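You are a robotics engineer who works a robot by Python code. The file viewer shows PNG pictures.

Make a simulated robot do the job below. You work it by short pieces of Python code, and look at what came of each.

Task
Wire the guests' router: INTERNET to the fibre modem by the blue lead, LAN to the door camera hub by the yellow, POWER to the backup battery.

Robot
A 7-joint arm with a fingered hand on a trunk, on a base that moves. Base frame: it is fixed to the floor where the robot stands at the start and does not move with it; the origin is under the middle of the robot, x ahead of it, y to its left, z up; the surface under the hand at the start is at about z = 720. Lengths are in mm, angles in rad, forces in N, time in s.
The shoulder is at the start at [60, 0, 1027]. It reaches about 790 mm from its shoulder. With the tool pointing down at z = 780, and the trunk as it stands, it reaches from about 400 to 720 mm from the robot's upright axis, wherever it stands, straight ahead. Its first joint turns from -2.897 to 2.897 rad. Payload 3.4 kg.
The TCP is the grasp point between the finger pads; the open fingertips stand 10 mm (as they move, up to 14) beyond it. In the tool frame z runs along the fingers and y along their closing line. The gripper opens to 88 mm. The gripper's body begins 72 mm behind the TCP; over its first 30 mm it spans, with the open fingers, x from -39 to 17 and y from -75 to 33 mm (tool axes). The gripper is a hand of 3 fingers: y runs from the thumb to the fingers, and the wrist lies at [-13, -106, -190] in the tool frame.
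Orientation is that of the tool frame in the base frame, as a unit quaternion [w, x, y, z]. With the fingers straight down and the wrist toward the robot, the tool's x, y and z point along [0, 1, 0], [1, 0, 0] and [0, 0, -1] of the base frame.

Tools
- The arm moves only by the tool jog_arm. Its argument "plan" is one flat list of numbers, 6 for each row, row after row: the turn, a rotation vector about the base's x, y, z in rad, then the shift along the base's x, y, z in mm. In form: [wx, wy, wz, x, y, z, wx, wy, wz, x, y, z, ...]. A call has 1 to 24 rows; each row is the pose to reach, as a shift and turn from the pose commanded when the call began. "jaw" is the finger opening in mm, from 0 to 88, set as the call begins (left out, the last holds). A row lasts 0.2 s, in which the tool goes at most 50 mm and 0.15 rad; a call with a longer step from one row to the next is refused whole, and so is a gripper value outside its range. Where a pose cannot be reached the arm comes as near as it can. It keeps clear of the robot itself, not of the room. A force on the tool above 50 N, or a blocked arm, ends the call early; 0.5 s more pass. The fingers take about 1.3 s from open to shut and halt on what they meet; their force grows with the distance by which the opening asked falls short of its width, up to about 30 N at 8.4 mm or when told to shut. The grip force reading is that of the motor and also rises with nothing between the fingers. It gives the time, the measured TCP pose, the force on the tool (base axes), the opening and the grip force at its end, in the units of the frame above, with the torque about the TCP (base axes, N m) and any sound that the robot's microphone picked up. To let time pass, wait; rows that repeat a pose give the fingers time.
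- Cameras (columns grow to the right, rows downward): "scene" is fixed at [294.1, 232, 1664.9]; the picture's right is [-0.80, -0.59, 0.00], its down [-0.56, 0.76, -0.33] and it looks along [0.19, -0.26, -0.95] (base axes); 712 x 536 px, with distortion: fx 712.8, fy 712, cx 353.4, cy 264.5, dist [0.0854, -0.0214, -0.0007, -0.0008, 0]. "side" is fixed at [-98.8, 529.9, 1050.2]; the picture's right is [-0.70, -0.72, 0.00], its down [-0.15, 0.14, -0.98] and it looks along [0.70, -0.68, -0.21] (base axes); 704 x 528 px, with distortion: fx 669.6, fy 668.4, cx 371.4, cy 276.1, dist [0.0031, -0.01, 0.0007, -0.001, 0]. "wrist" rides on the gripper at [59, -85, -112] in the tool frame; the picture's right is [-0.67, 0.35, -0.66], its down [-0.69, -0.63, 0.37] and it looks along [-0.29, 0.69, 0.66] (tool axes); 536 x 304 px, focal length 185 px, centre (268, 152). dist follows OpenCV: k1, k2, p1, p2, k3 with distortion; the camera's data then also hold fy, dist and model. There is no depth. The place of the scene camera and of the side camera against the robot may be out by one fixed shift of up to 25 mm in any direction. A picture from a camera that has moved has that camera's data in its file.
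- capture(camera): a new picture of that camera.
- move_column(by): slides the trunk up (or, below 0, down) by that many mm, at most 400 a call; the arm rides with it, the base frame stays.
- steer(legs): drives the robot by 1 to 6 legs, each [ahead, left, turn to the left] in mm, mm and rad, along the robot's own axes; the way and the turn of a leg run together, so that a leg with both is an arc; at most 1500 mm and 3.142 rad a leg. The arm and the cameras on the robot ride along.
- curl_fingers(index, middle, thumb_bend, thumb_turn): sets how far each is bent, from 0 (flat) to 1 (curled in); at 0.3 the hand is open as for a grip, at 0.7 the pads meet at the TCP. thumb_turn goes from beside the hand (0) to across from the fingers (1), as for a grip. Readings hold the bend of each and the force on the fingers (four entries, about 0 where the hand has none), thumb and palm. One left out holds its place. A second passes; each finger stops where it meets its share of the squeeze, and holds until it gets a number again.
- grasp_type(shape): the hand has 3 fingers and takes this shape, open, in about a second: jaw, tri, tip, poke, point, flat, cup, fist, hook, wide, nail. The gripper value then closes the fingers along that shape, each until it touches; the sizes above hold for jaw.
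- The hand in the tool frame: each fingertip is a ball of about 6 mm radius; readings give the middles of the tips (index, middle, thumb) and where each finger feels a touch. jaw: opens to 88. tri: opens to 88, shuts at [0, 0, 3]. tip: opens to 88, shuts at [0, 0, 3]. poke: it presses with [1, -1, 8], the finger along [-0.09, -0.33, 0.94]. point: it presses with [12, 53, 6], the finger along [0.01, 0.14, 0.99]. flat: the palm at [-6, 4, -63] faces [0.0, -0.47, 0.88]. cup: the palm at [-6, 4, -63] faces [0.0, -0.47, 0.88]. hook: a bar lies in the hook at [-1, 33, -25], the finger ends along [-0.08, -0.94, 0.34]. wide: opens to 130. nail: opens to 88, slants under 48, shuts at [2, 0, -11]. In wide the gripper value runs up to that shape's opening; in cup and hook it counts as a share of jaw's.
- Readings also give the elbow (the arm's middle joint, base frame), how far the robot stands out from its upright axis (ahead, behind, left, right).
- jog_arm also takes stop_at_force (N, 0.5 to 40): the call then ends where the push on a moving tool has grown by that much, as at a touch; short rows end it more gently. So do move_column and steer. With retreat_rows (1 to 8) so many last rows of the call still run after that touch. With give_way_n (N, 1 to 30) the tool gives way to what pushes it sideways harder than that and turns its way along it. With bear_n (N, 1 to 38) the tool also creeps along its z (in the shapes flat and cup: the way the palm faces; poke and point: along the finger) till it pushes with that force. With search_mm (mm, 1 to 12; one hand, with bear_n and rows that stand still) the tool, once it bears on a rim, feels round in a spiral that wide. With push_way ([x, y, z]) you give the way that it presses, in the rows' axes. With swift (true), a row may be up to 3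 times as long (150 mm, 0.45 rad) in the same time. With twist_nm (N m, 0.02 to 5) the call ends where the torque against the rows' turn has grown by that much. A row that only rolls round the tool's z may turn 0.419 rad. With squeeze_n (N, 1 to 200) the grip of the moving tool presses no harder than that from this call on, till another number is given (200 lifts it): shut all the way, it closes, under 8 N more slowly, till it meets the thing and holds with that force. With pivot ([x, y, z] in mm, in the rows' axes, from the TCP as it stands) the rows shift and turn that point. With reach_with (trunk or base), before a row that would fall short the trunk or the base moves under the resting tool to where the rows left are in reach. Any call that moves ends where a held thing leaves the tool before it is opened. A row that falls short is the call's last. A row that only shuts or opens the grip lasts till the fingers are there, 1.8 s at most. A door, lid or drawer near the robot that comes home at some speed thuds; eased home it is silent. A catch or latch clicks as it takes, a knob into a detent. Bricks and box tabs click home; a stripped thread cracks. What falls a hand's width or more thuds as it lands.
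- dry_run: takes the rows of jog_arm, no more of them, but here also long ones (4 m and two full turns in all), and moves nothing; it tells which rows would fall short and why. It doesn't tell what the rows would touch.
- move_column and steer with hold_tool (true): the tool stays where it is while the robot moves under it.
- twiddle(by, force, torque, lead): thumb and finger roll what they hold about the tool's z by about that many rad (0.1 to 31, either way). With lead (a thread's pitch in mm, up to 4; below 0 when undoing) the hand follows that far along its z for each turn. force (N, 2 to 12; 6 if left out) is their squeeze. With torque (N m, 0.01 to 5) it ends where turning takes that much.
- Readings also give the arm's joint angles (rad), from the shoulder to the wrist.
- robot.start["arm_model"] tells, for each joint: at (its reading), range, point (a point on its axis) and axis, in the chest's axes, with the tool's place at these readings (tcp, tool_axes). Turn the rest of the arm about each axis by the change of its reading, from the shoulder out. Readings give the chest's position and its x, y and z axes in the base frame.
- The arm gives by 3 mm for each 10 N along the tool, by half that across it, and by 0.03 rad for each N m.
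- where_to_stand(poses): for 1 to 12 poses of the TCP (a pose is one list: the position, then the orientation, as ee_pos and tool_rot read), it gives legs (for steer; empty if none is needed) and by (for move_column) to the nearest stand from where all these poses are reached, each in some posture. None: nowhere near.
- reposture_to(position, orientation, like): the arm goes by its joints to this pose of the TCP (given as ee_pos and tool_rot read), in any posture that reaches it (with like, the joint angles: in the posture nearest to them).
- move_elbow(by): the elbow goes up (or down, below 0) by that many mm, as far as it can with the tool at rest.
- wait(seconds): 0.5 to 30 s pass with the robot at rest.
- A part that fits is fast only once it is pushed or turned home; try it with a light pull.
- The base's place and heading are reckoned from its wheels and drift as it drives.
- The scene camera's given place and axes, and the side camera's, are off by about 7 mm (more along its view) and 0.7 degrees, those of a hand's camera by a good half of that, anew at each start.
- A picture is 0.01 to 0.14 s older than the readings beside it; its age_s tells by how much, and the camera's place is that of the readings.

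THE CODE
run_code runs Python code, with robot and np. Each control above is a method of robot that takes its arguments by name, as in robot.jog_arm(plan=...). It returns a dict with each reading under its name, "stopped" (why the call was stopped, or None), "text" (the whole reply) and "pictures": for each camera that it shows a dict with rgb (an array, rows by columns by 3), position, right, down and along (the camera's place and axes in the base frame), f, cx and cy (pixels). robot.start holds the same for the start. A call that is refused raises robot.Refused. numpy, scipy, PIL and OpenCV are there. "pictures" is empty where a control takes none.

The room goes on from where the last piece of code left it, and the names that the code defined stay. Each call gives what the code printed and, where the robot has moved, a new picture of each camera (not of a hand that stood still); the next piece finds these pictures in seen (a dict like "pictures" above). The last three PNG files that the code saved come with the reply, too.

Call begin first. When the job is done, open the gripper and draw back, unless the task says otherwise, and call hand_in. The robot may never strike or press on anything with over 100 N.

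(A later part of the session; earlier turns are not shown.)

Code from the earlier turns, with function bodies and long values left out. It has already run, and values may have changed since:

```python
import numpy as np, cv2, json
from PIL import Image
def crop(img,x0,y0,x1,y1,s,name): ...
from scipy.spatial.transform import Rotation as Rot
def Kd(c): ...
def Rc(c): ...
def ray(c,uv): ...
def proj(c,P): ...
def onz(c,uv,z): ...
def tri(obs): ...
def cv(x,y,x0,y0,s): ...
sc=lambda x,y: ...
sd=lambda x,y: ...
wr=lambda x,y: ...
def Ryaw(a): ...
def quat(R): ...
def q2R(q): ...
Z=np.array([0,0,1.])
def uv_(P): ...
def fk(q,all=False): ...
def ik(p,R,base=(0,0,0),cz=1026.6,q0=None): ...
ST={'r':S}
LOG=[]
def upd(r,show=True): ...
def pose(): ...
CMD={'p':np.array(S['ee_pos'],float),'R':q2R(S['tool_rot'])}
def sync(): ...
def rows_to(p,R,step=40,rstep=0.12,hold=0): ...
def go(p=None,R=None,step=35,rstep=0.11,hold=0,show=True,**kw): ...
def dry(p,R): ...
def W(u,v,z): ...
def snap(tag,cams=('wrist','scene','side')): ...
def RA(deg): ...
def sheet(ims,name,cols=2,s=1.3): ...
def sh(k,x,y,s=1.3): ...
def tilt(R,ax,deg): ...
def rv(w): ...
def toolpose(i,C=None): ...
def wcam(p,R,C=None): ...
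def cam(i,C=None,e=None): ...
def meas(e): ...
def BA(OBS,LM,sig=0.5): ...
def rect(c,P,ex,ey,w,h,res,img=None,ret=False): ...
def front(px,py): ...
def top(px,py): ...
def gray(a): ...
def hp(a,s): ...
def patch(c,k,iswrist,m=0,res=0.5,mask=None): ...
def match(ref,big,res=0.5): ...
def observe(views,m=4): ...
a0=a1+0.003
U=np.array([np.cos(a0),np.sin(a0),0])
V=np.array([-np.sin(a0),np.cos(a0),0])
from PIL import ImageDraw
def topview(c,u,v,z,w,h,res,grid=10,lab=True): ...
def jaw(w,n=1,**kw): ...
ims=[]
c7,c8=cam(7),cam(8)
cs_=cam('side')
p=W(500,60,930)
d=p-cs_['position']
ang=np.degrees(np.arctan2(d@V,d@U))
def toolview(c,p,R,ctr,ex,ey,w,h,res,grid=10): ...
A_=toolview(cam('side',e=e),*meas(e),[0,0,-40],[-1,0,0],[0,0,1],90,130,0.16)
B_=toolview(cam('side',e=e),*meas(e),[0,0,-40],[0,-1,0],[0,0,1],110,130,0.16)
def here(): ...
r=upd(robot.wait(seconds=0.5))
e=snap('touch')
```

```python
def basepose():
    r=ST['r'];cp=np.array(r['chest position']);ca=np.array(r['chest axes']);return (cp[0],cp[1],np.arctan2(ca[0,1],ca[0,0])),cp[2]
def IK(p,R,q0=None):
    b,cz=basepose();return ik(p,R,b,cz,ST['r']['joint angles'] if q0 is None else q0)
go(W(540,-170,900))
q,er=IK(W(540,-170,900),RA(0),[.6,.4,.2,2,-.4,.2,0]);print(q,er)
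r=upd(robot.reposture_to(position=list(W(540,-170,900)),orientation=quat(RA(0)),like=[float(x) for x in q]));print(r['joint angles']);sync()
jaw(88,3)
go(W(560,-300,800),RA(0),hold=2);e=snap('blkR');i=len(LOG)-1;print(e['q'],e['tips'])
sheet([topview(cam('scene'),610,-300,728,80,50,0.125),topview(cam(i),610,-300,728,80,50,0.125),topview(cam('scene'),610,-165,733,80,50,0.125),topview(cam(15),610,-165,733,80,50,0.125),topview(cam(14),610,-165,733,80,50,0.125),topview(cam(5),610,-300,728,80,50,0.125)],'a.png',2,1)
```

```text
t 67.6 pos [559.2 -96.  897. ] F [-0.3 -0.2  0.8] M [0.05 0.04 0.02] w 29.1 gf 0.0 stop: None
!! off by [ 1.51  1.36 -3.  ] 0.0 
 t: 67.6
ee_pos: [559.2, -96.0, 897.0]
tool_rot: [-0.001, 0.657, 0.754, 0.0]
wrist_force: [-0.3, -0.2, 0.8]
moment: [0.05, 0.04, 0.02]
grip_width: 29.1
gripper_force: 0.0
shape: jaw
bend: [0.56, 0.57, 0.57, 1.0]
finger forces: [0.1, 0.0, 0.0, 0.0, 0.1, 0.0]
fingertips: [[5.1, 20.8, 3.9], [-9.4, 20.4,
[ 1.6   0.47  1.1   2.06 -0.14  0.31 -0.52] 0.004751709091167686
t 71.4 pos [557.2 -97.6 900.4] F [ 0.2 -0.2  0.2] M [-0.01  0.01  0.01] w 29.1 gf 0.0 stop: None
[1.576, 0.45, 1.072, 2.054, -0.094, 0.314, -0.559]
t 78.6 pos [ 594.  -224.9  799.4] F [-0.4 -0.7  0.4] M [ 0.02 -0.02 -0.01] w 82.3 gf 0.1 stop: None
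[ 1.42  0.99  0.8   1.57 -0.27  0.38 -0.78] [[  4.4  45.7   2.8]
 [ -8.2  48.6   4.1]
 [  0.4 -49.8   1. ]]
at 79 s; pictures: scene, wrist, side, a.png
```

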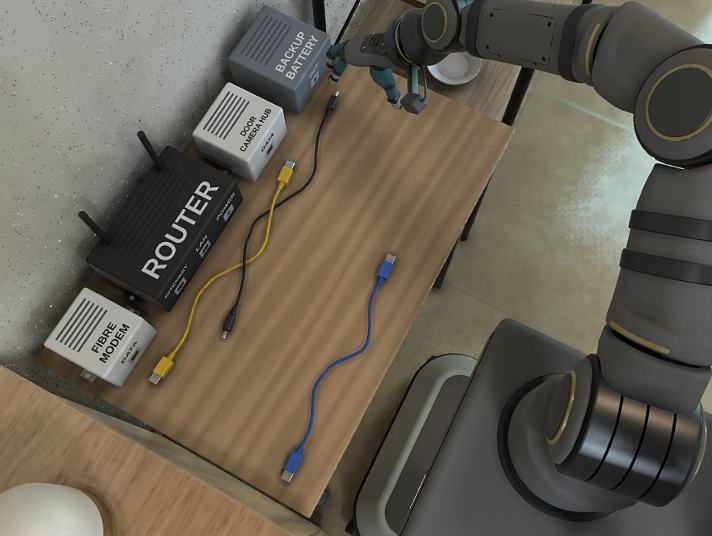

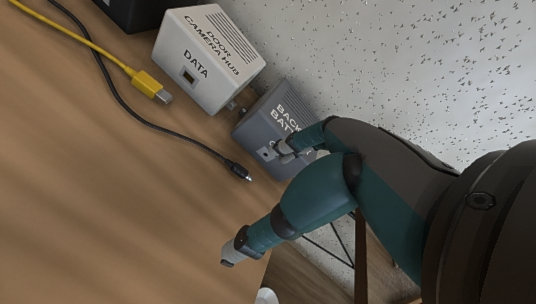

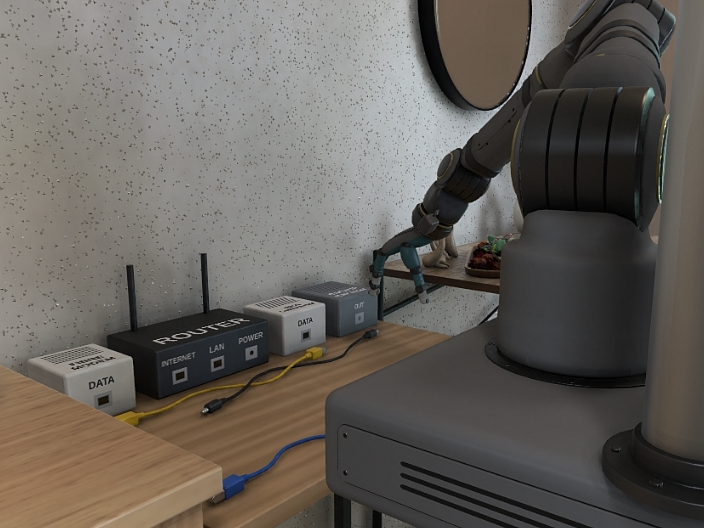

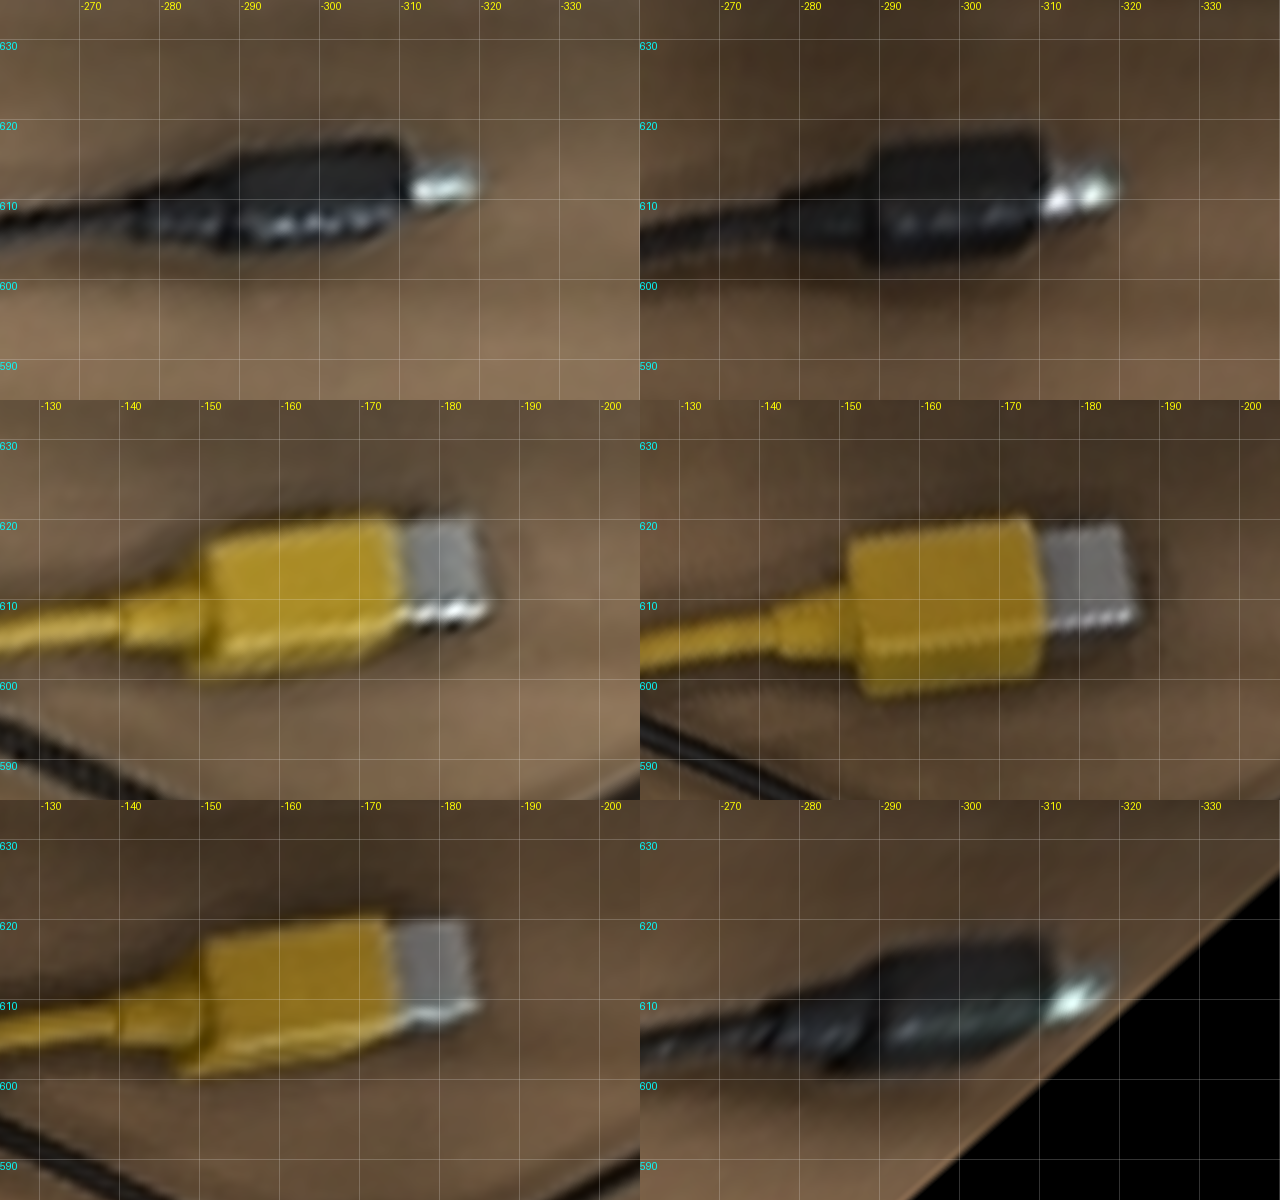

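```python
def fing(r=None):
    r=r or ST['r'];print('   tips',r['fingertips'],'ff',r['finger forces'],'touch',r.get('touch'))
jaw(88,4);fing()
go(W(577,-297,800),hold=1)
r=go(W(577,-297,742),step=5,stop_at_force=4);fing()
if not r['stopped']:
    r=go(W(577,-297,732),step=2,stop_at_force=3,hold=1);fing()
e=snap('x');print(here())
crop(e['wrist']['rgb'],180,70,400,290,4,'a.png')
```

```text
tips [[4.4, 45.7, 2.8], [-8.2, 48.6, 4.1], [0.4, -49.8, 1.0]] ff [0.1, 0.0, 0.0, 0.1, 0.1, 0.1] touch None
t 80.1 pos [ 611.  -218.2  800.1] F [ 0.3 -1.2  0.1] M [-0.03 -0.04  0.01] w 82.3 gf 0.0 stop: None
t 83.1 pos [ 610.9 -217.7  741.8] F [-0.3  0.7  0.4] M [-0.01 -0.01  0.01] w 82.3 gf 0.0 stop: None
   tips [[4.4, 45.7, 2.8], [-8.2, 48.6, 4.1], [0.4, -49.8, 1.0]] ff [0.0, 0.0, 0.0, 0.0, 0.1, 0.0] touch None
t 84.6 pos [ 611.7 -219.   731.3] F [ 0.6  0.6 -0.3] M [-0.03  0.03  0.01] w 82.3 gf 0.0 stop: None
   tips [[4.4, 45.7, 2.8], [-8.2, 48.6, 4.1], [0.4, -49.8, 1.0]] ff [0.2, 0.1, 0.0, 0.0, 0.0, 0.0] touch None
[ 577.51 -297.69  731.3 ]
at 85 s; pictures: scene, wrist, side, a.png
```

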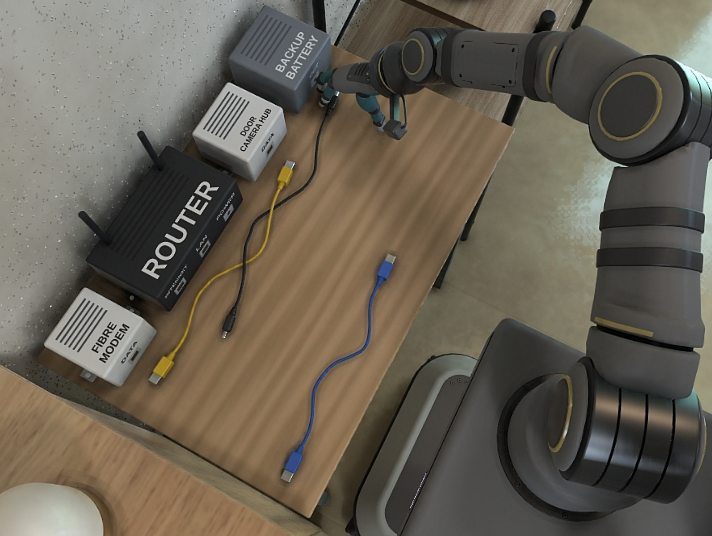

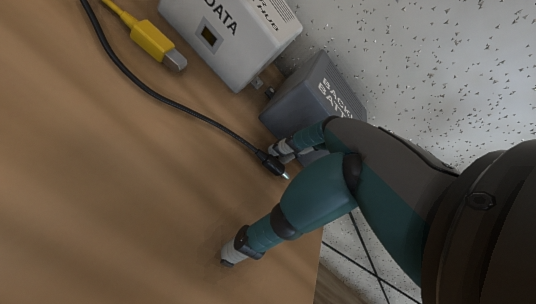

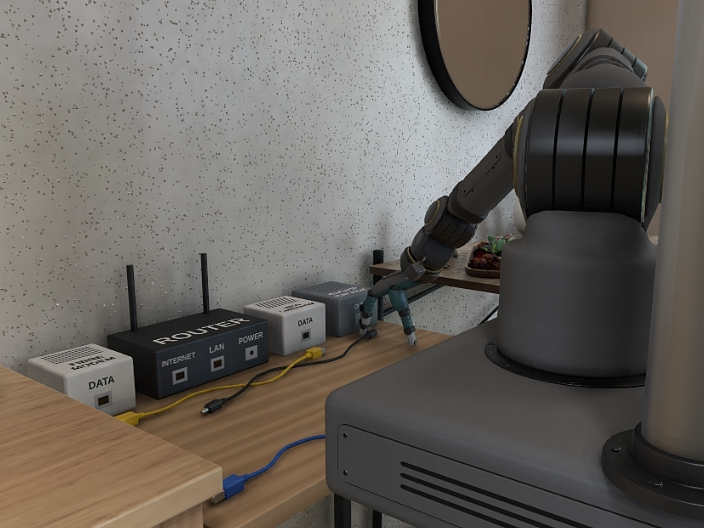

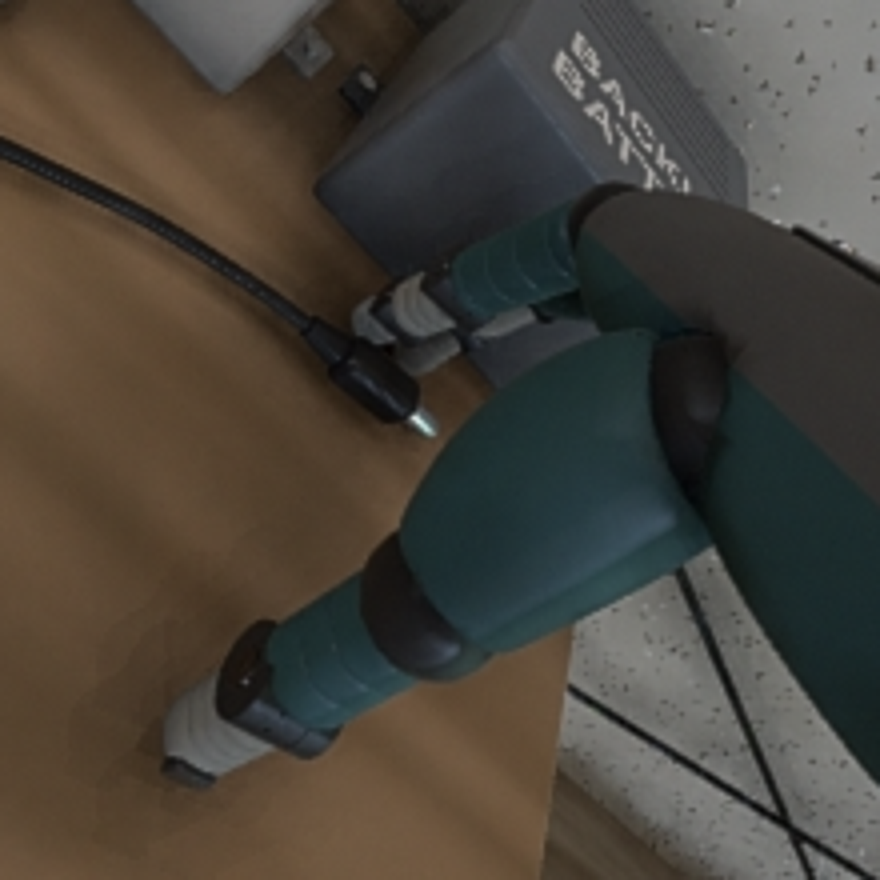

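```python
r=go(W(547,-297,732),step=3,stop_at_force=5,hold=1);fing()
e=snap('x');i=len(LOG)-1
sheet([topview(cam('scene',e=e),585,-295,728,80,50,0.125),topview(cam(i),585,-295,728,80,50,0.125)],'a.png',2,1)
def overview(e,name='b.png'): Image.fromarray(topview(cam('scene',e=e),540,-85,726,640,400,0.55,50)).save(name)
overview(e)
```

```text
t 87.1 pos [ 582.3 -223.3  731.9] F [ 0.6 -0.1 -0.5] M [-0.02 -0.04  0.01] w 82.3 gf 0.2 stop: None
   tips [[4.4, 45.7, 2.8], [-8.2, 48.6, 4.1], [0.4, -49.8, 1.0]] ff [0.1, 0.0, 0.0, 0.0, 0.1, 0.0] touch None
at 87 s; pictures: scene, wrist, side, a.png, b.png
```

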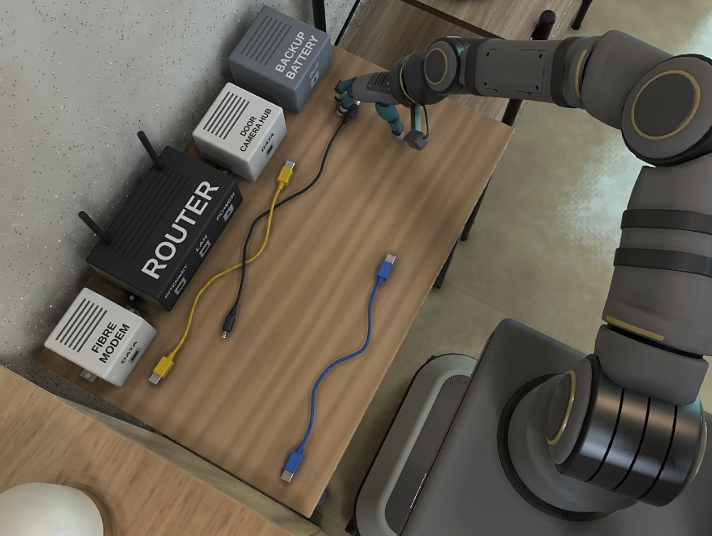

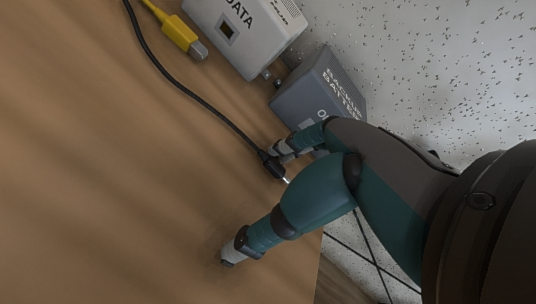

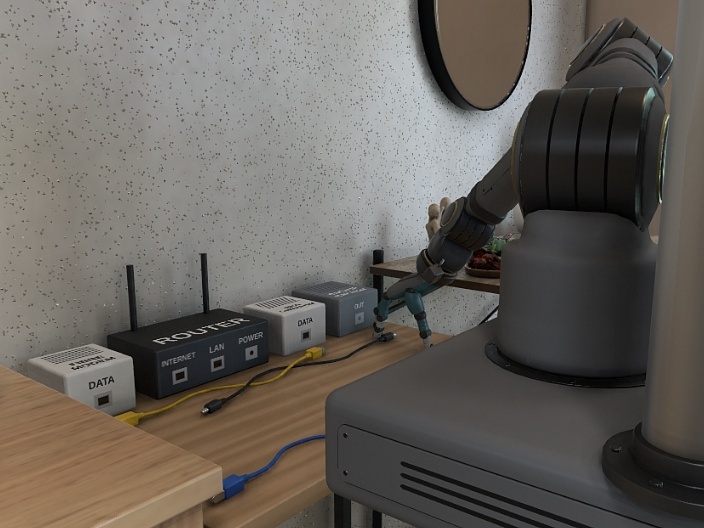

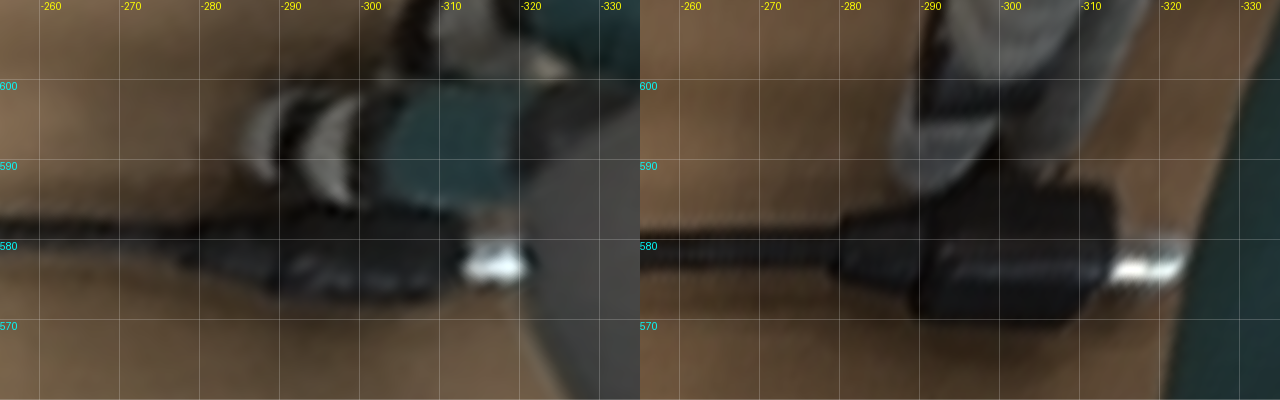

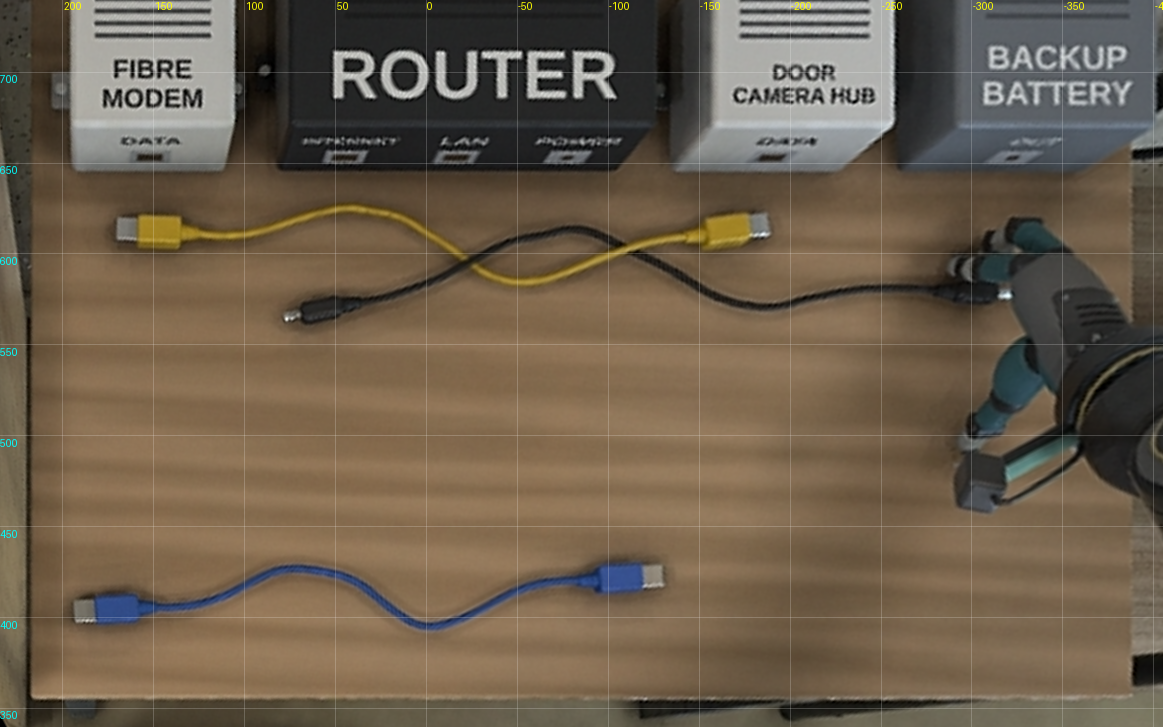

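```python
go(W(560,-299,750),step=10,show=False)
jaw(28,5)
go(W(578.5,-298.5,750),RA(-2),hold=1,show=False)
r=go(W(578.5,-298.5,731.5),step=3,stop_at_force=3,hold=1);fing()
e=snap('x');i=len(LOG)-1
A_=topview(cam(i),580,-298,728,80,50,0.125)
r=jaw(0,8,squeeze_n=20);upd(r);fing()
e=snap('x');i=len(LOG)-1
sheet([A_,topview(cam(i),580,-298,728,80,50,0.125)],'a.png',2,1)
crop(e['wrist']['rgb'],210,130,330,240,7,'b.png')
```

```text
!! off by [ 1.21 -1.43 -2.5 ] 0.008599618135424385 
 t: 91.0
ee_pos: [614.0, -221.1, 747.5]
tool_rot: [0.0, 0.671, 0.742, 0.004]
wrist_force: [0.2, 0.3, 0.1]
moment: [0.01, -0.02, 0.01]
grip_width: 29.2
gripper_force: 0.1
shape: jaw
bend: [0.57, 0.57, 0.56, 1.0]
finger forces: [0.1, 0.0, 0.1, 0.0, 0.0, 0.1]
fingertips: [[4.8, 19.2, 2.8], [-8.8, 19.1, 
t 92.9 pos [ 613.8 -219.5  732.1] F [-0.5  0.9  0.2] M [0.   0.01 0.  ] w 29.2 gf 0.0 stop: None
   tips [[4.8, 19.2, 2.8], [-8.8, 19.1, 3.2], [0.5, -20.0, 1.8]] ff [0.0, 0.1, 0.0, 0.0, 0.1, 0.1] touch None
t 95.5 pos [ 613.5 -219.8  731.8] F [0.3 0.4 0.1] M [0.   0.04 0.03] w 7.4 gf 20.1 stop: None
   tips [[4.7, 8.2, 2.9], [-8.1, 7.9, 3.4], [0.1, -11.4, 1.8]] ff [10.7, 6.4, 0.1, 0.0, 17.0, 0.0] touch [[3.8, 5.1, 2.9], [-8.1, 3.6, 3.5], [-0.3, -7.4, 1.2]]
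at 96 s; pictures: scene, wrist, side, a.png, b.png
```

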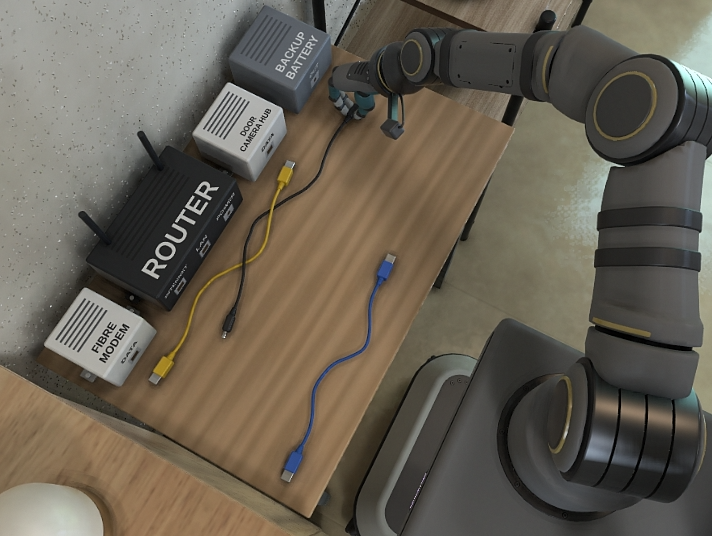

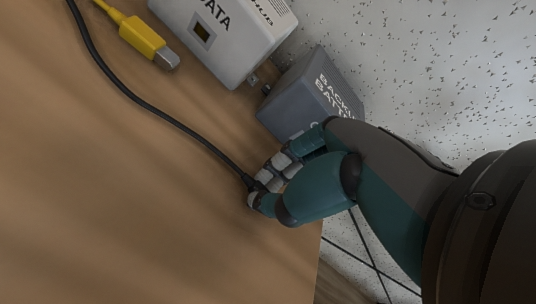

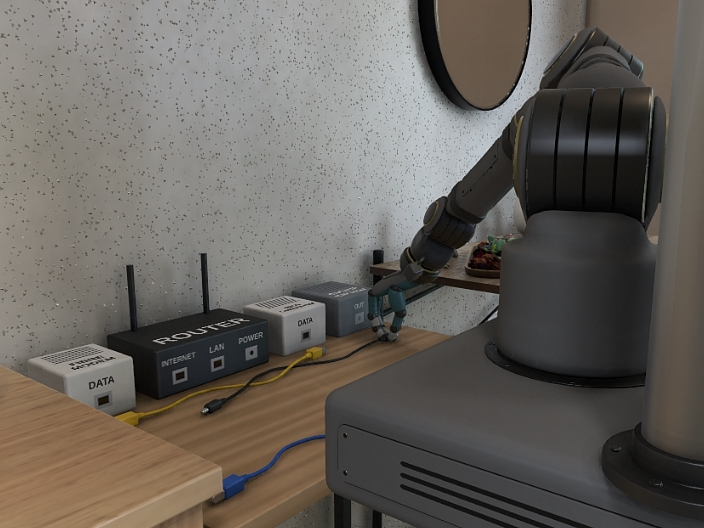

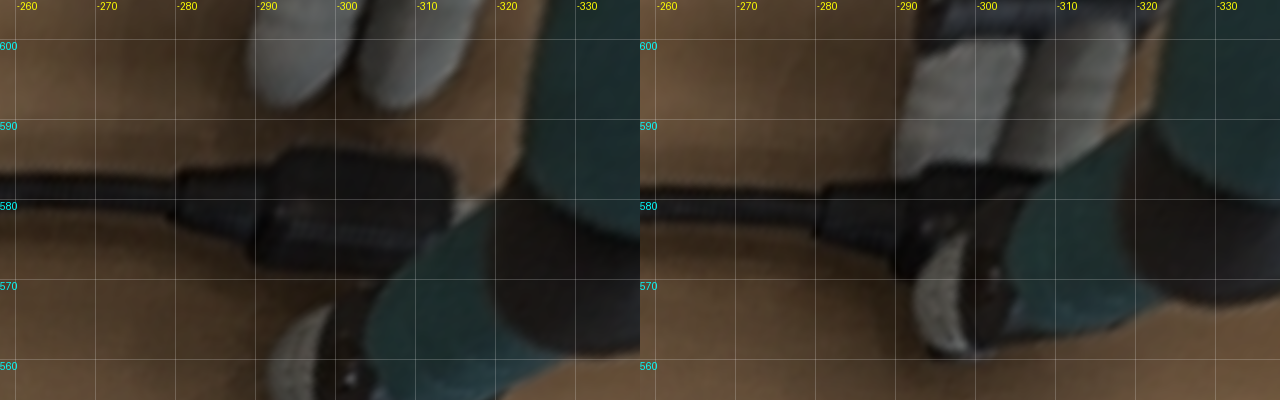

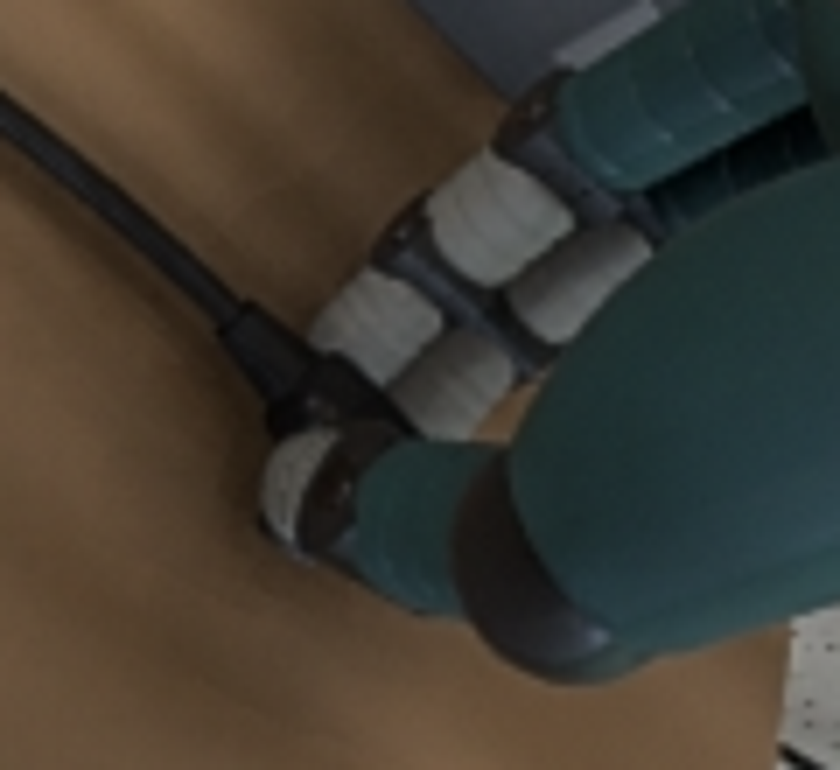

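```python
go(W(578.5,-298.5,748),step=4,show=False);fing()
go(W(485,-280,748),RA(-25),step=8,hold=1);fing()
e=snap('x');i=len(LOG)-1
p,R=meas(e)
sheet([toolview(cam('scene',e=e),p,R,[0,0,5],[-1,0,0],[0,-1,0],80,50,0.125),toolview(cam(i),p,R,[0,0,5],[-1,0,0],[0,-1,0],80,50,0.125)],'a.png',2,1)
overview(e)
```

```text
!! off by [ 2.41  1.57 -1.  ] 0.008207294901609348 
 t: 96.9
ee_pos: [615.2, -218.1, 747.0]
tool_rot: [0.0, 0.671, 0.741, 0.004]
wrist_force: [0.1, -0.6, 0.5]
moment: [-0.01, -0.06, 0.0]
grip_width: 7.4
gripper_force: 20.1
shape: jaw
bend: [0.69, 0.69, 0.65, 1.0]
finger forces: [10.7, 6.4, 0.0, 0.0, 16.9, 0.0]
fingertips: [[4.7, 8.2, 2.9], [-8.1, 7.9,
   tips [[4.7, 8.2, 2.9], [-8.1, 7.9, 3.4], [0.1, -11.4, 1.8]] ff [10.7, 6.4, 0.0, 0.0, 16.9, 0.0] touch [[4.5, 5.3, 3.3], [-7.8, 4.3, 2.6], [0.5, -6.8, 1.3]]
t 99.8 pos [ 517.2 -213.4  748.4] F [-0.3 -0.3  0. ] M [ 0.    0.   -0.03] w 7.5 gf 20.0 stop: None
   tips [[3.7, 9.3, 3.0], [-8.1, 7.9, 3.4], [0.1, -11.4, 1.8]] ff [10.4, 6.9, 0.0, 0.0, 17.3, 0.0] touch [[3.6, 5.1, 3.4], [-7.9, 4.7, 2.9], [-0.1, -7.5, 1.7]]
at 100 s; pictures: scene, wrist, side, a.png, b.png
```

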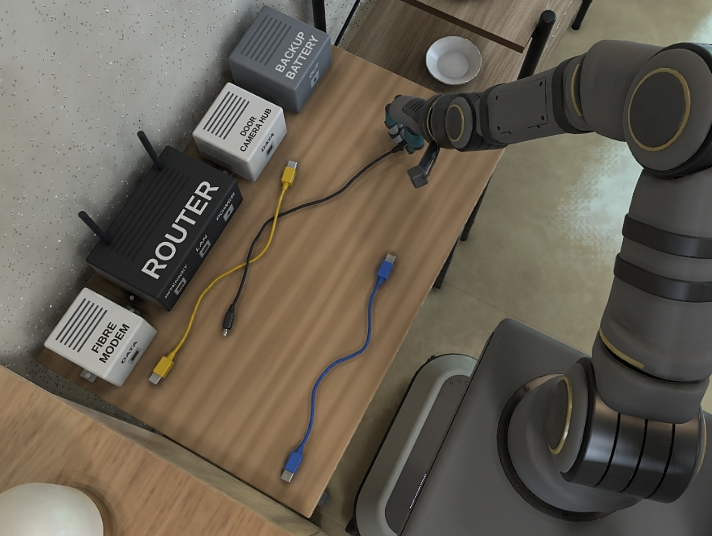

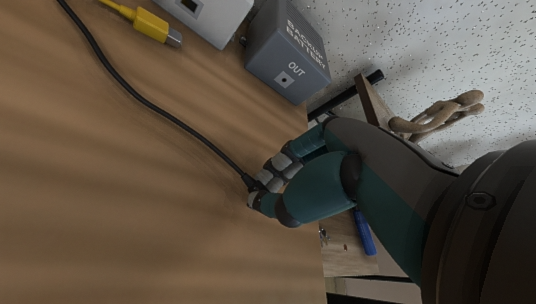

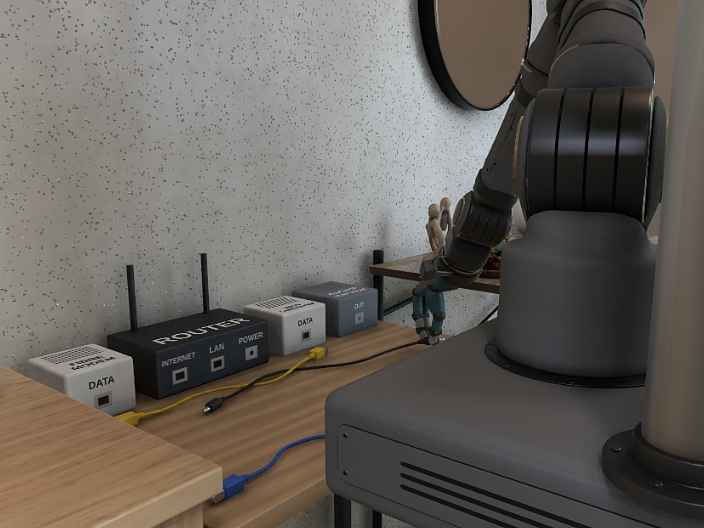

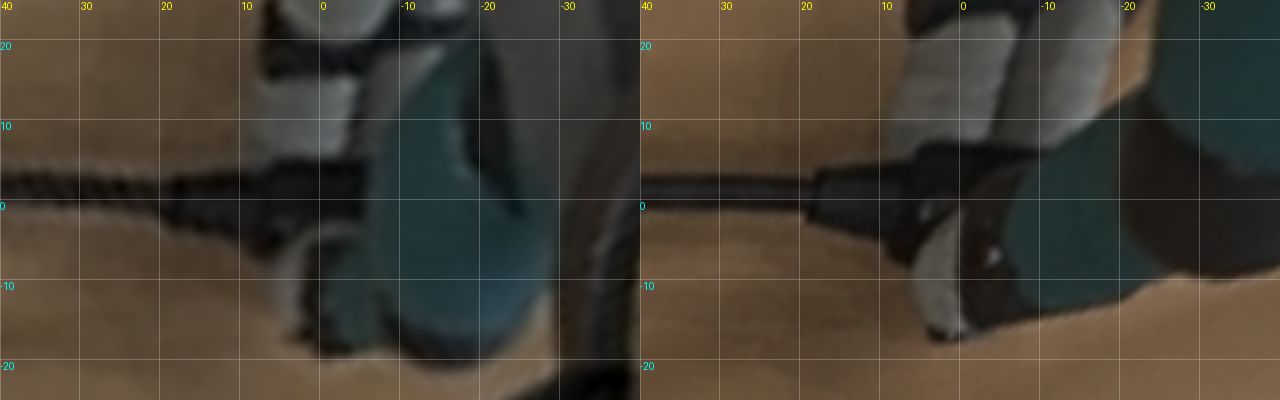

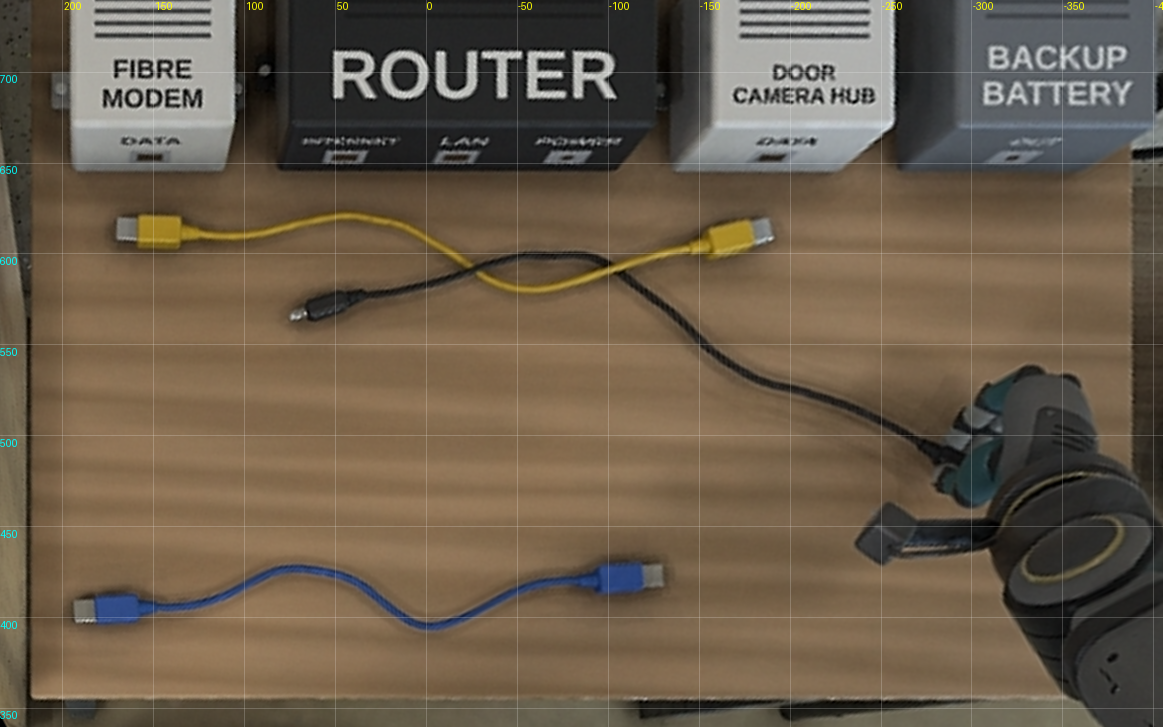

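```python
def go(p=None,R=None,step=35,rstep=0.11,hold=0,show=True,**kw):
    p=CMD['p'].copy() if p is None else np.array(p,float);R=CMD['R'] if R is None else R
    while True:
        d,w,n=rows_to(p,R,step,rstep)
        m=min(n,24-hold)
        rows=[np.r_[w*i/n,d*i/n] for i in range(1,m+1)]
        rows+= [rows[-1]]*(hold if m==n else 0)
        r=robot.jog_arm(plan=[float(x) for x in np.concatenate(rows)],**kw)
        upd(r,False)
        if r['stopped']:
            sync();print('STOP:',r['stopped']);rep(r);return r
        CMD['p']=CMD['p']+rows[-1][3:];CMD['R']=Rot.from_rotvec(rows[-1][:3]).as_matrix()@CMD['R']
        if m==n: break
    if show: rep(r)
    pm,Rm=pose();e=np.linalg.norm(pm-CMD['p']);ea=Rot.from_matrix(Rm@CMD['R'].T).magnitude()
    if e>4 or ea>0.03: print('!! off by',uv_(pm-CMD['p']),ea)
    return r
def rep(r=None):
    r=r or ST['r'];snd=[l for l in r['text'].split('\n') if any(s in l.lower() for s in ('sound','click','heard','thud','microph','short','slid','left the'))]
    print('t',r['t'],'uvz',uv_(np.array(r['ee_pos'])),'F',uv_(np.array(r.get('mean force',r['wrist_force']))),'w',r['grip_width'],'gf',r['gripper_force'],'q',np.array(r['joint angles']),*snd)
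r=go(W(485,-280,732),step=3,stop_at_force=3)
jaw(28,5)
go(W(485,-280,800),step=15)
jaw(88,6);fing()
go(W(570,-163,800),RA(3),hold=2)
e=snap('x');i=len(LOG)-1
sheet([topview(cam('scene',e=e),610,-165,733,80,50,0.125),topview(cam(i),610,-165,733,80,50,0.125)],'a.png',2,1)
```

```text
t 101.6 uvz [ 485.34 -279.99  731.2 ] F [0.3  1.47 0.6 ] w 6.7 gf 20.4 q [ 1.28  0.82  0.45  1.99 -0.09 -0.17 -0.5 ]
t 105.4 uvz [ 484.42 -279.27  800.  ] F [-0.44 -0.24  0.3 ] w 29.0 gf 0.1 q [ 1.35  0.61  0.55  2.05 -0.07 -0.02 -0.45]
   tips [[4.6, 48.7, 1.5], [-8.9, 49.9, 2.4], [1.0, -50.5, 0.8]] ff [0.0, 0.1, 0.0, 0.0, 0.0, 0.0] touch None
t 113.1 uvz [ 570.04 -162.63  800.  ] F [ 0.59  0.54 -0.2 ] w 82.5 gf 0.1 q [ 1.2   0.73  0.72  1.96 -0.21  0.1  -0.58]
at 113 s; pictures: scene, wrist, side, a.png
```

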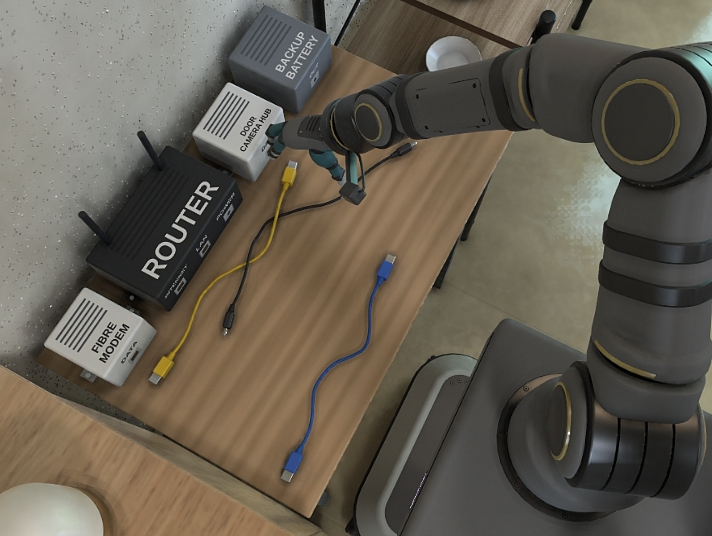

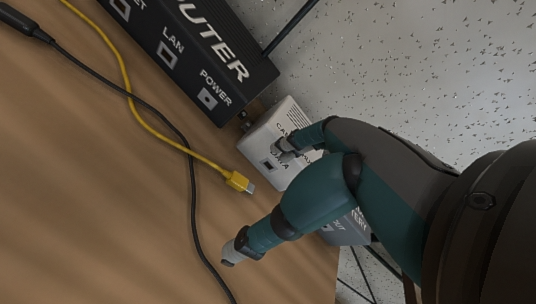

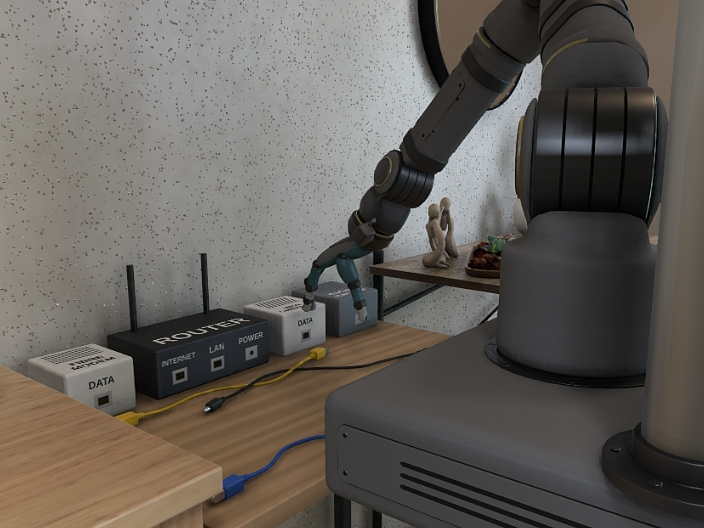

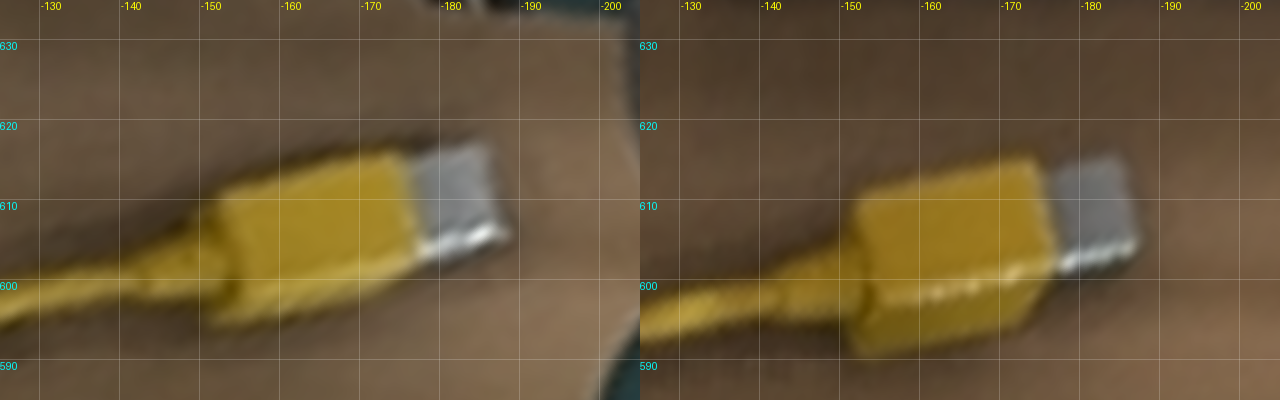

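```python
go(W(576,-162,800),RA(3),hold=1,show=False)
r=go(W(576,-162,742),step=5,stop_at_force=4)
if not r['stopped']:
    r=go(W(576,-162,731.8),step=2,stop_at_force=3,hold=1);fing()
    r=go(W(551,-162,731.8),step=3,stop_at_force=5,hold=1);fing()
    go(W(560,-162,765),step=8)
    jaw(30,5)
    go(W(585,-162,765),RA(3),hold=2)
e=snap('x');i=len(LOG)-1
sheet([topview(cam('scene',e=e),590,-165,733,80,50,0.125),topview(cam(i),590,-165,733,80,50,0.125)],'a.png',2,1)
```

```text
t 116.5 uvz [ 576.15 -162.23  742.4 ] F [-0.02  0.61 -0.4 ] w 82.5 gf 0.0 q [ 1.1   0.89  0.61  1.89 -0.24 -0.01 -0.59]
t 118.2 uvz [ 576.99 -161.24  731.1 ] F [-0.75 -0.3   0.9 ] w 82.5 gf 0.1 q [ 1.09  0.93  0.59  1.87 -0.25 -0.03 -0.6 ]
   tips [[4.6, 48.7, 1.5], [-8.9, 49.9, 2.4], [1.0, -50.5, 0.8]] ff [0.1, 0.0, 0.0, 0.1, 0.0, 0.0] touch None
t 120.3 uvz [ 550.29 -161.72  731.4 ] F [ 0.3  -0.75  0.2 ] w 82.6 gf 0.0 q [ 1.17  0.89  0.62  1.97 -0.27 -0.07 -0.61]
   tips [[4.6, 48.7, 1.5], [-8.9, 49.9, 2.4], [1.0, -50.5, 0.8]] ff [0.1, 0.0, 0.0, 0.0, 0.0, 0.0] touch None
t 121.9 uvz [ 560.13 -162.02  764.3 ] F [-0.17 -0.48  0.  ] w 82.6 gf 0.1 q [ 1.19  0.81  0.67  1.98 -0.25  0.01 -0.58]
t 124.7 uvz [ 586.55 -162.1   765.5 ] F [ 1.02 -0.7  -0.3 ] w 31.1 gf 0.1 q [ 1.1   0.84  0.63  1.87 -0.23  0.05 -0.56]
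at 125 s; pictures: scene, wrist, side, a.png
```

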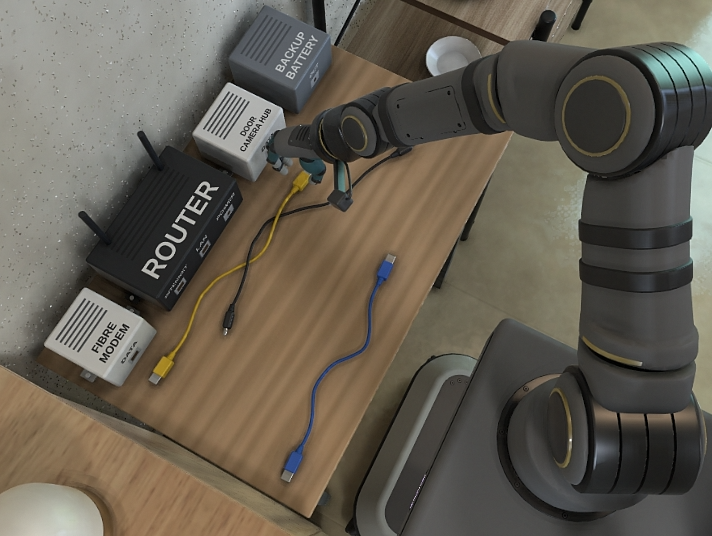

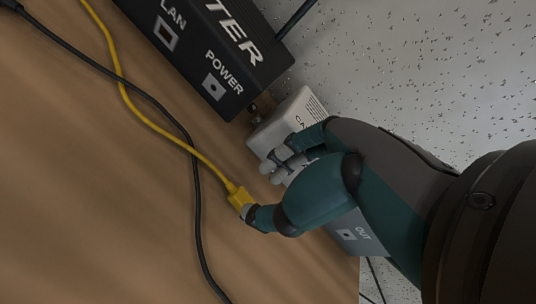

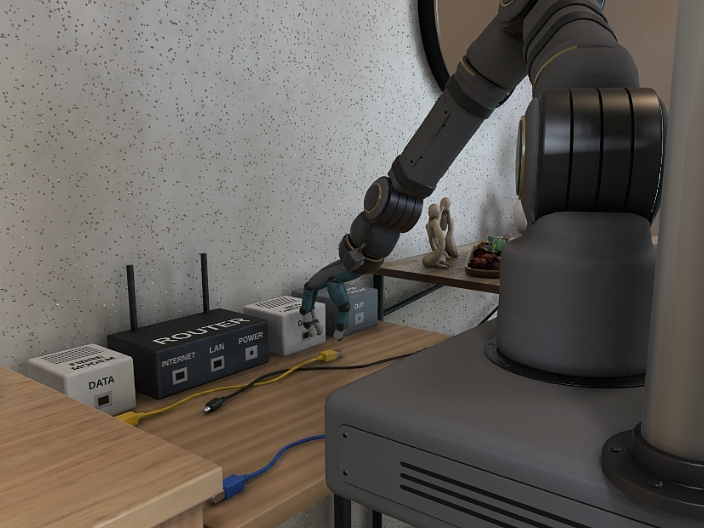

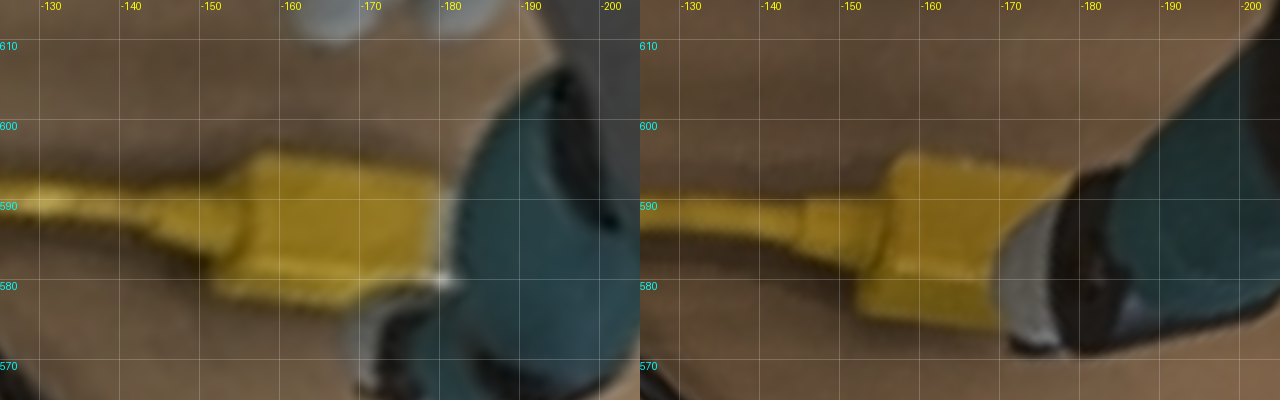

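```python
def plugpose(u,v,head,mode,off=None,lean=0):
    # plug body centre (u,v), heading in deg from +u; mode A: tool -x forward, B: tool +x forward
    h=np.radians(head);d=np.cos(h)*U+np.sin(h)*V
    R=Ryaw(a0+h) if mode=='A' else Ryaw(a0+h+np.pi)
    off=(3.5 if mode=='A' else 0.0) if off is None else off
    if lean: R=rv(np.cross(Z,d)*np.radians(-lean))@R
    return W(u,v,0)-off*d,R
def grab(u,v,head,mode,off=None,lean=0,z=731.3,sq=20,open_=30,zup=760):
    p,R=plugpose(u,v,head,mode,off,lean)
    go(p+zup*Z,R,hold=1,show=False)
    go(p+741*Z,step=6,show=False,stop_at_force=4)
    r=go(p+z*Z,step=2,stop_at_force=3,hold=1);fing()
    e0=snap('pregrab')
    r=jaw(0,8,squeeze_n=sq);rep(r);fing()
    e1=snap('grab');return e0,e1
def inhand(e,name='a.png',zc=5,cams=('scene','wrist')):
    p,R=meas(e);i=[k for k,x in enumerate(LOG) if x is e][0]
    return [toolview(cam(i) if cn=='wrist' else cam(cn,e=e),p,R,[0,0,zc],[-1,0,0],[0,-1,0],80,50,0.125) for cn in cams]
e0,e1=grab(587,-167,-97,'A')
go(CMD['p']+25*Z,step=4,hold=1);fing();e2=snap('lift')
sheet(inhand(e0,zc=-2)+inhand(e1,zc=-2)+inhand(e2,zc=-2),'a.png',2,1)
```

```text
t 128.4 uvz [ 587.86 -164.4   731.  ] F [0.13 0.19 0.3 ] w 31.1 gf 0.0 q [ 0.89  0.86  0.42  1.87 -0.12 -0.12 -0.44]
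   tips [[4.9, 21.2, 2.8], [-8.4, 21.0, 3.1], [-0.1, -22.6, 2.2]] ff [0.0, 0.2, 0.0, 0.1, 0.0, 0.1] touch None
t 130.9 uvz [ 587.88 -164.3   731.  ] F [0.09 0.04 0.08] w 9.3 gf 19.8 q [ 0.89  0.86  0.42  1.87 -0.12 -0.12 -0.44]
   tips [[6.6, 7.9, 3.1], [-9.0, 9.7, 3.0], [-0.2, -13.2, 2.5]] ff [11.3, 7.4, 0.0, 0.0, 18.7, 0.1] touch [[6.1, 4.8, 3.4], [-8.7, 5.7, 2.8], [-0.3, -10.1, 2.2]]
t 132.7 uvz [ 588.72 -163.3   754.4 ] F [ 0.52  0.84 -0.4 ] w 9.2 gf 20.1 q [ 0.9   0.79  0.44  1.9  -0.1  -0.07 -0.43]
   tips [[5.6, 9.3, 2.1], [-9.0, 9.7, 3.0], [1.4, -12.5, 2.3]] ff [12.1, 6.9, 0.1, 0.0, 18.9, 0.0] touch [[6.3, 6.1, 2.7], [-8.7, 4.8, 2.7], [1.3, -9.9, 2.4]]
at 133 s; pictures: scene, wrist, side, a.png
```

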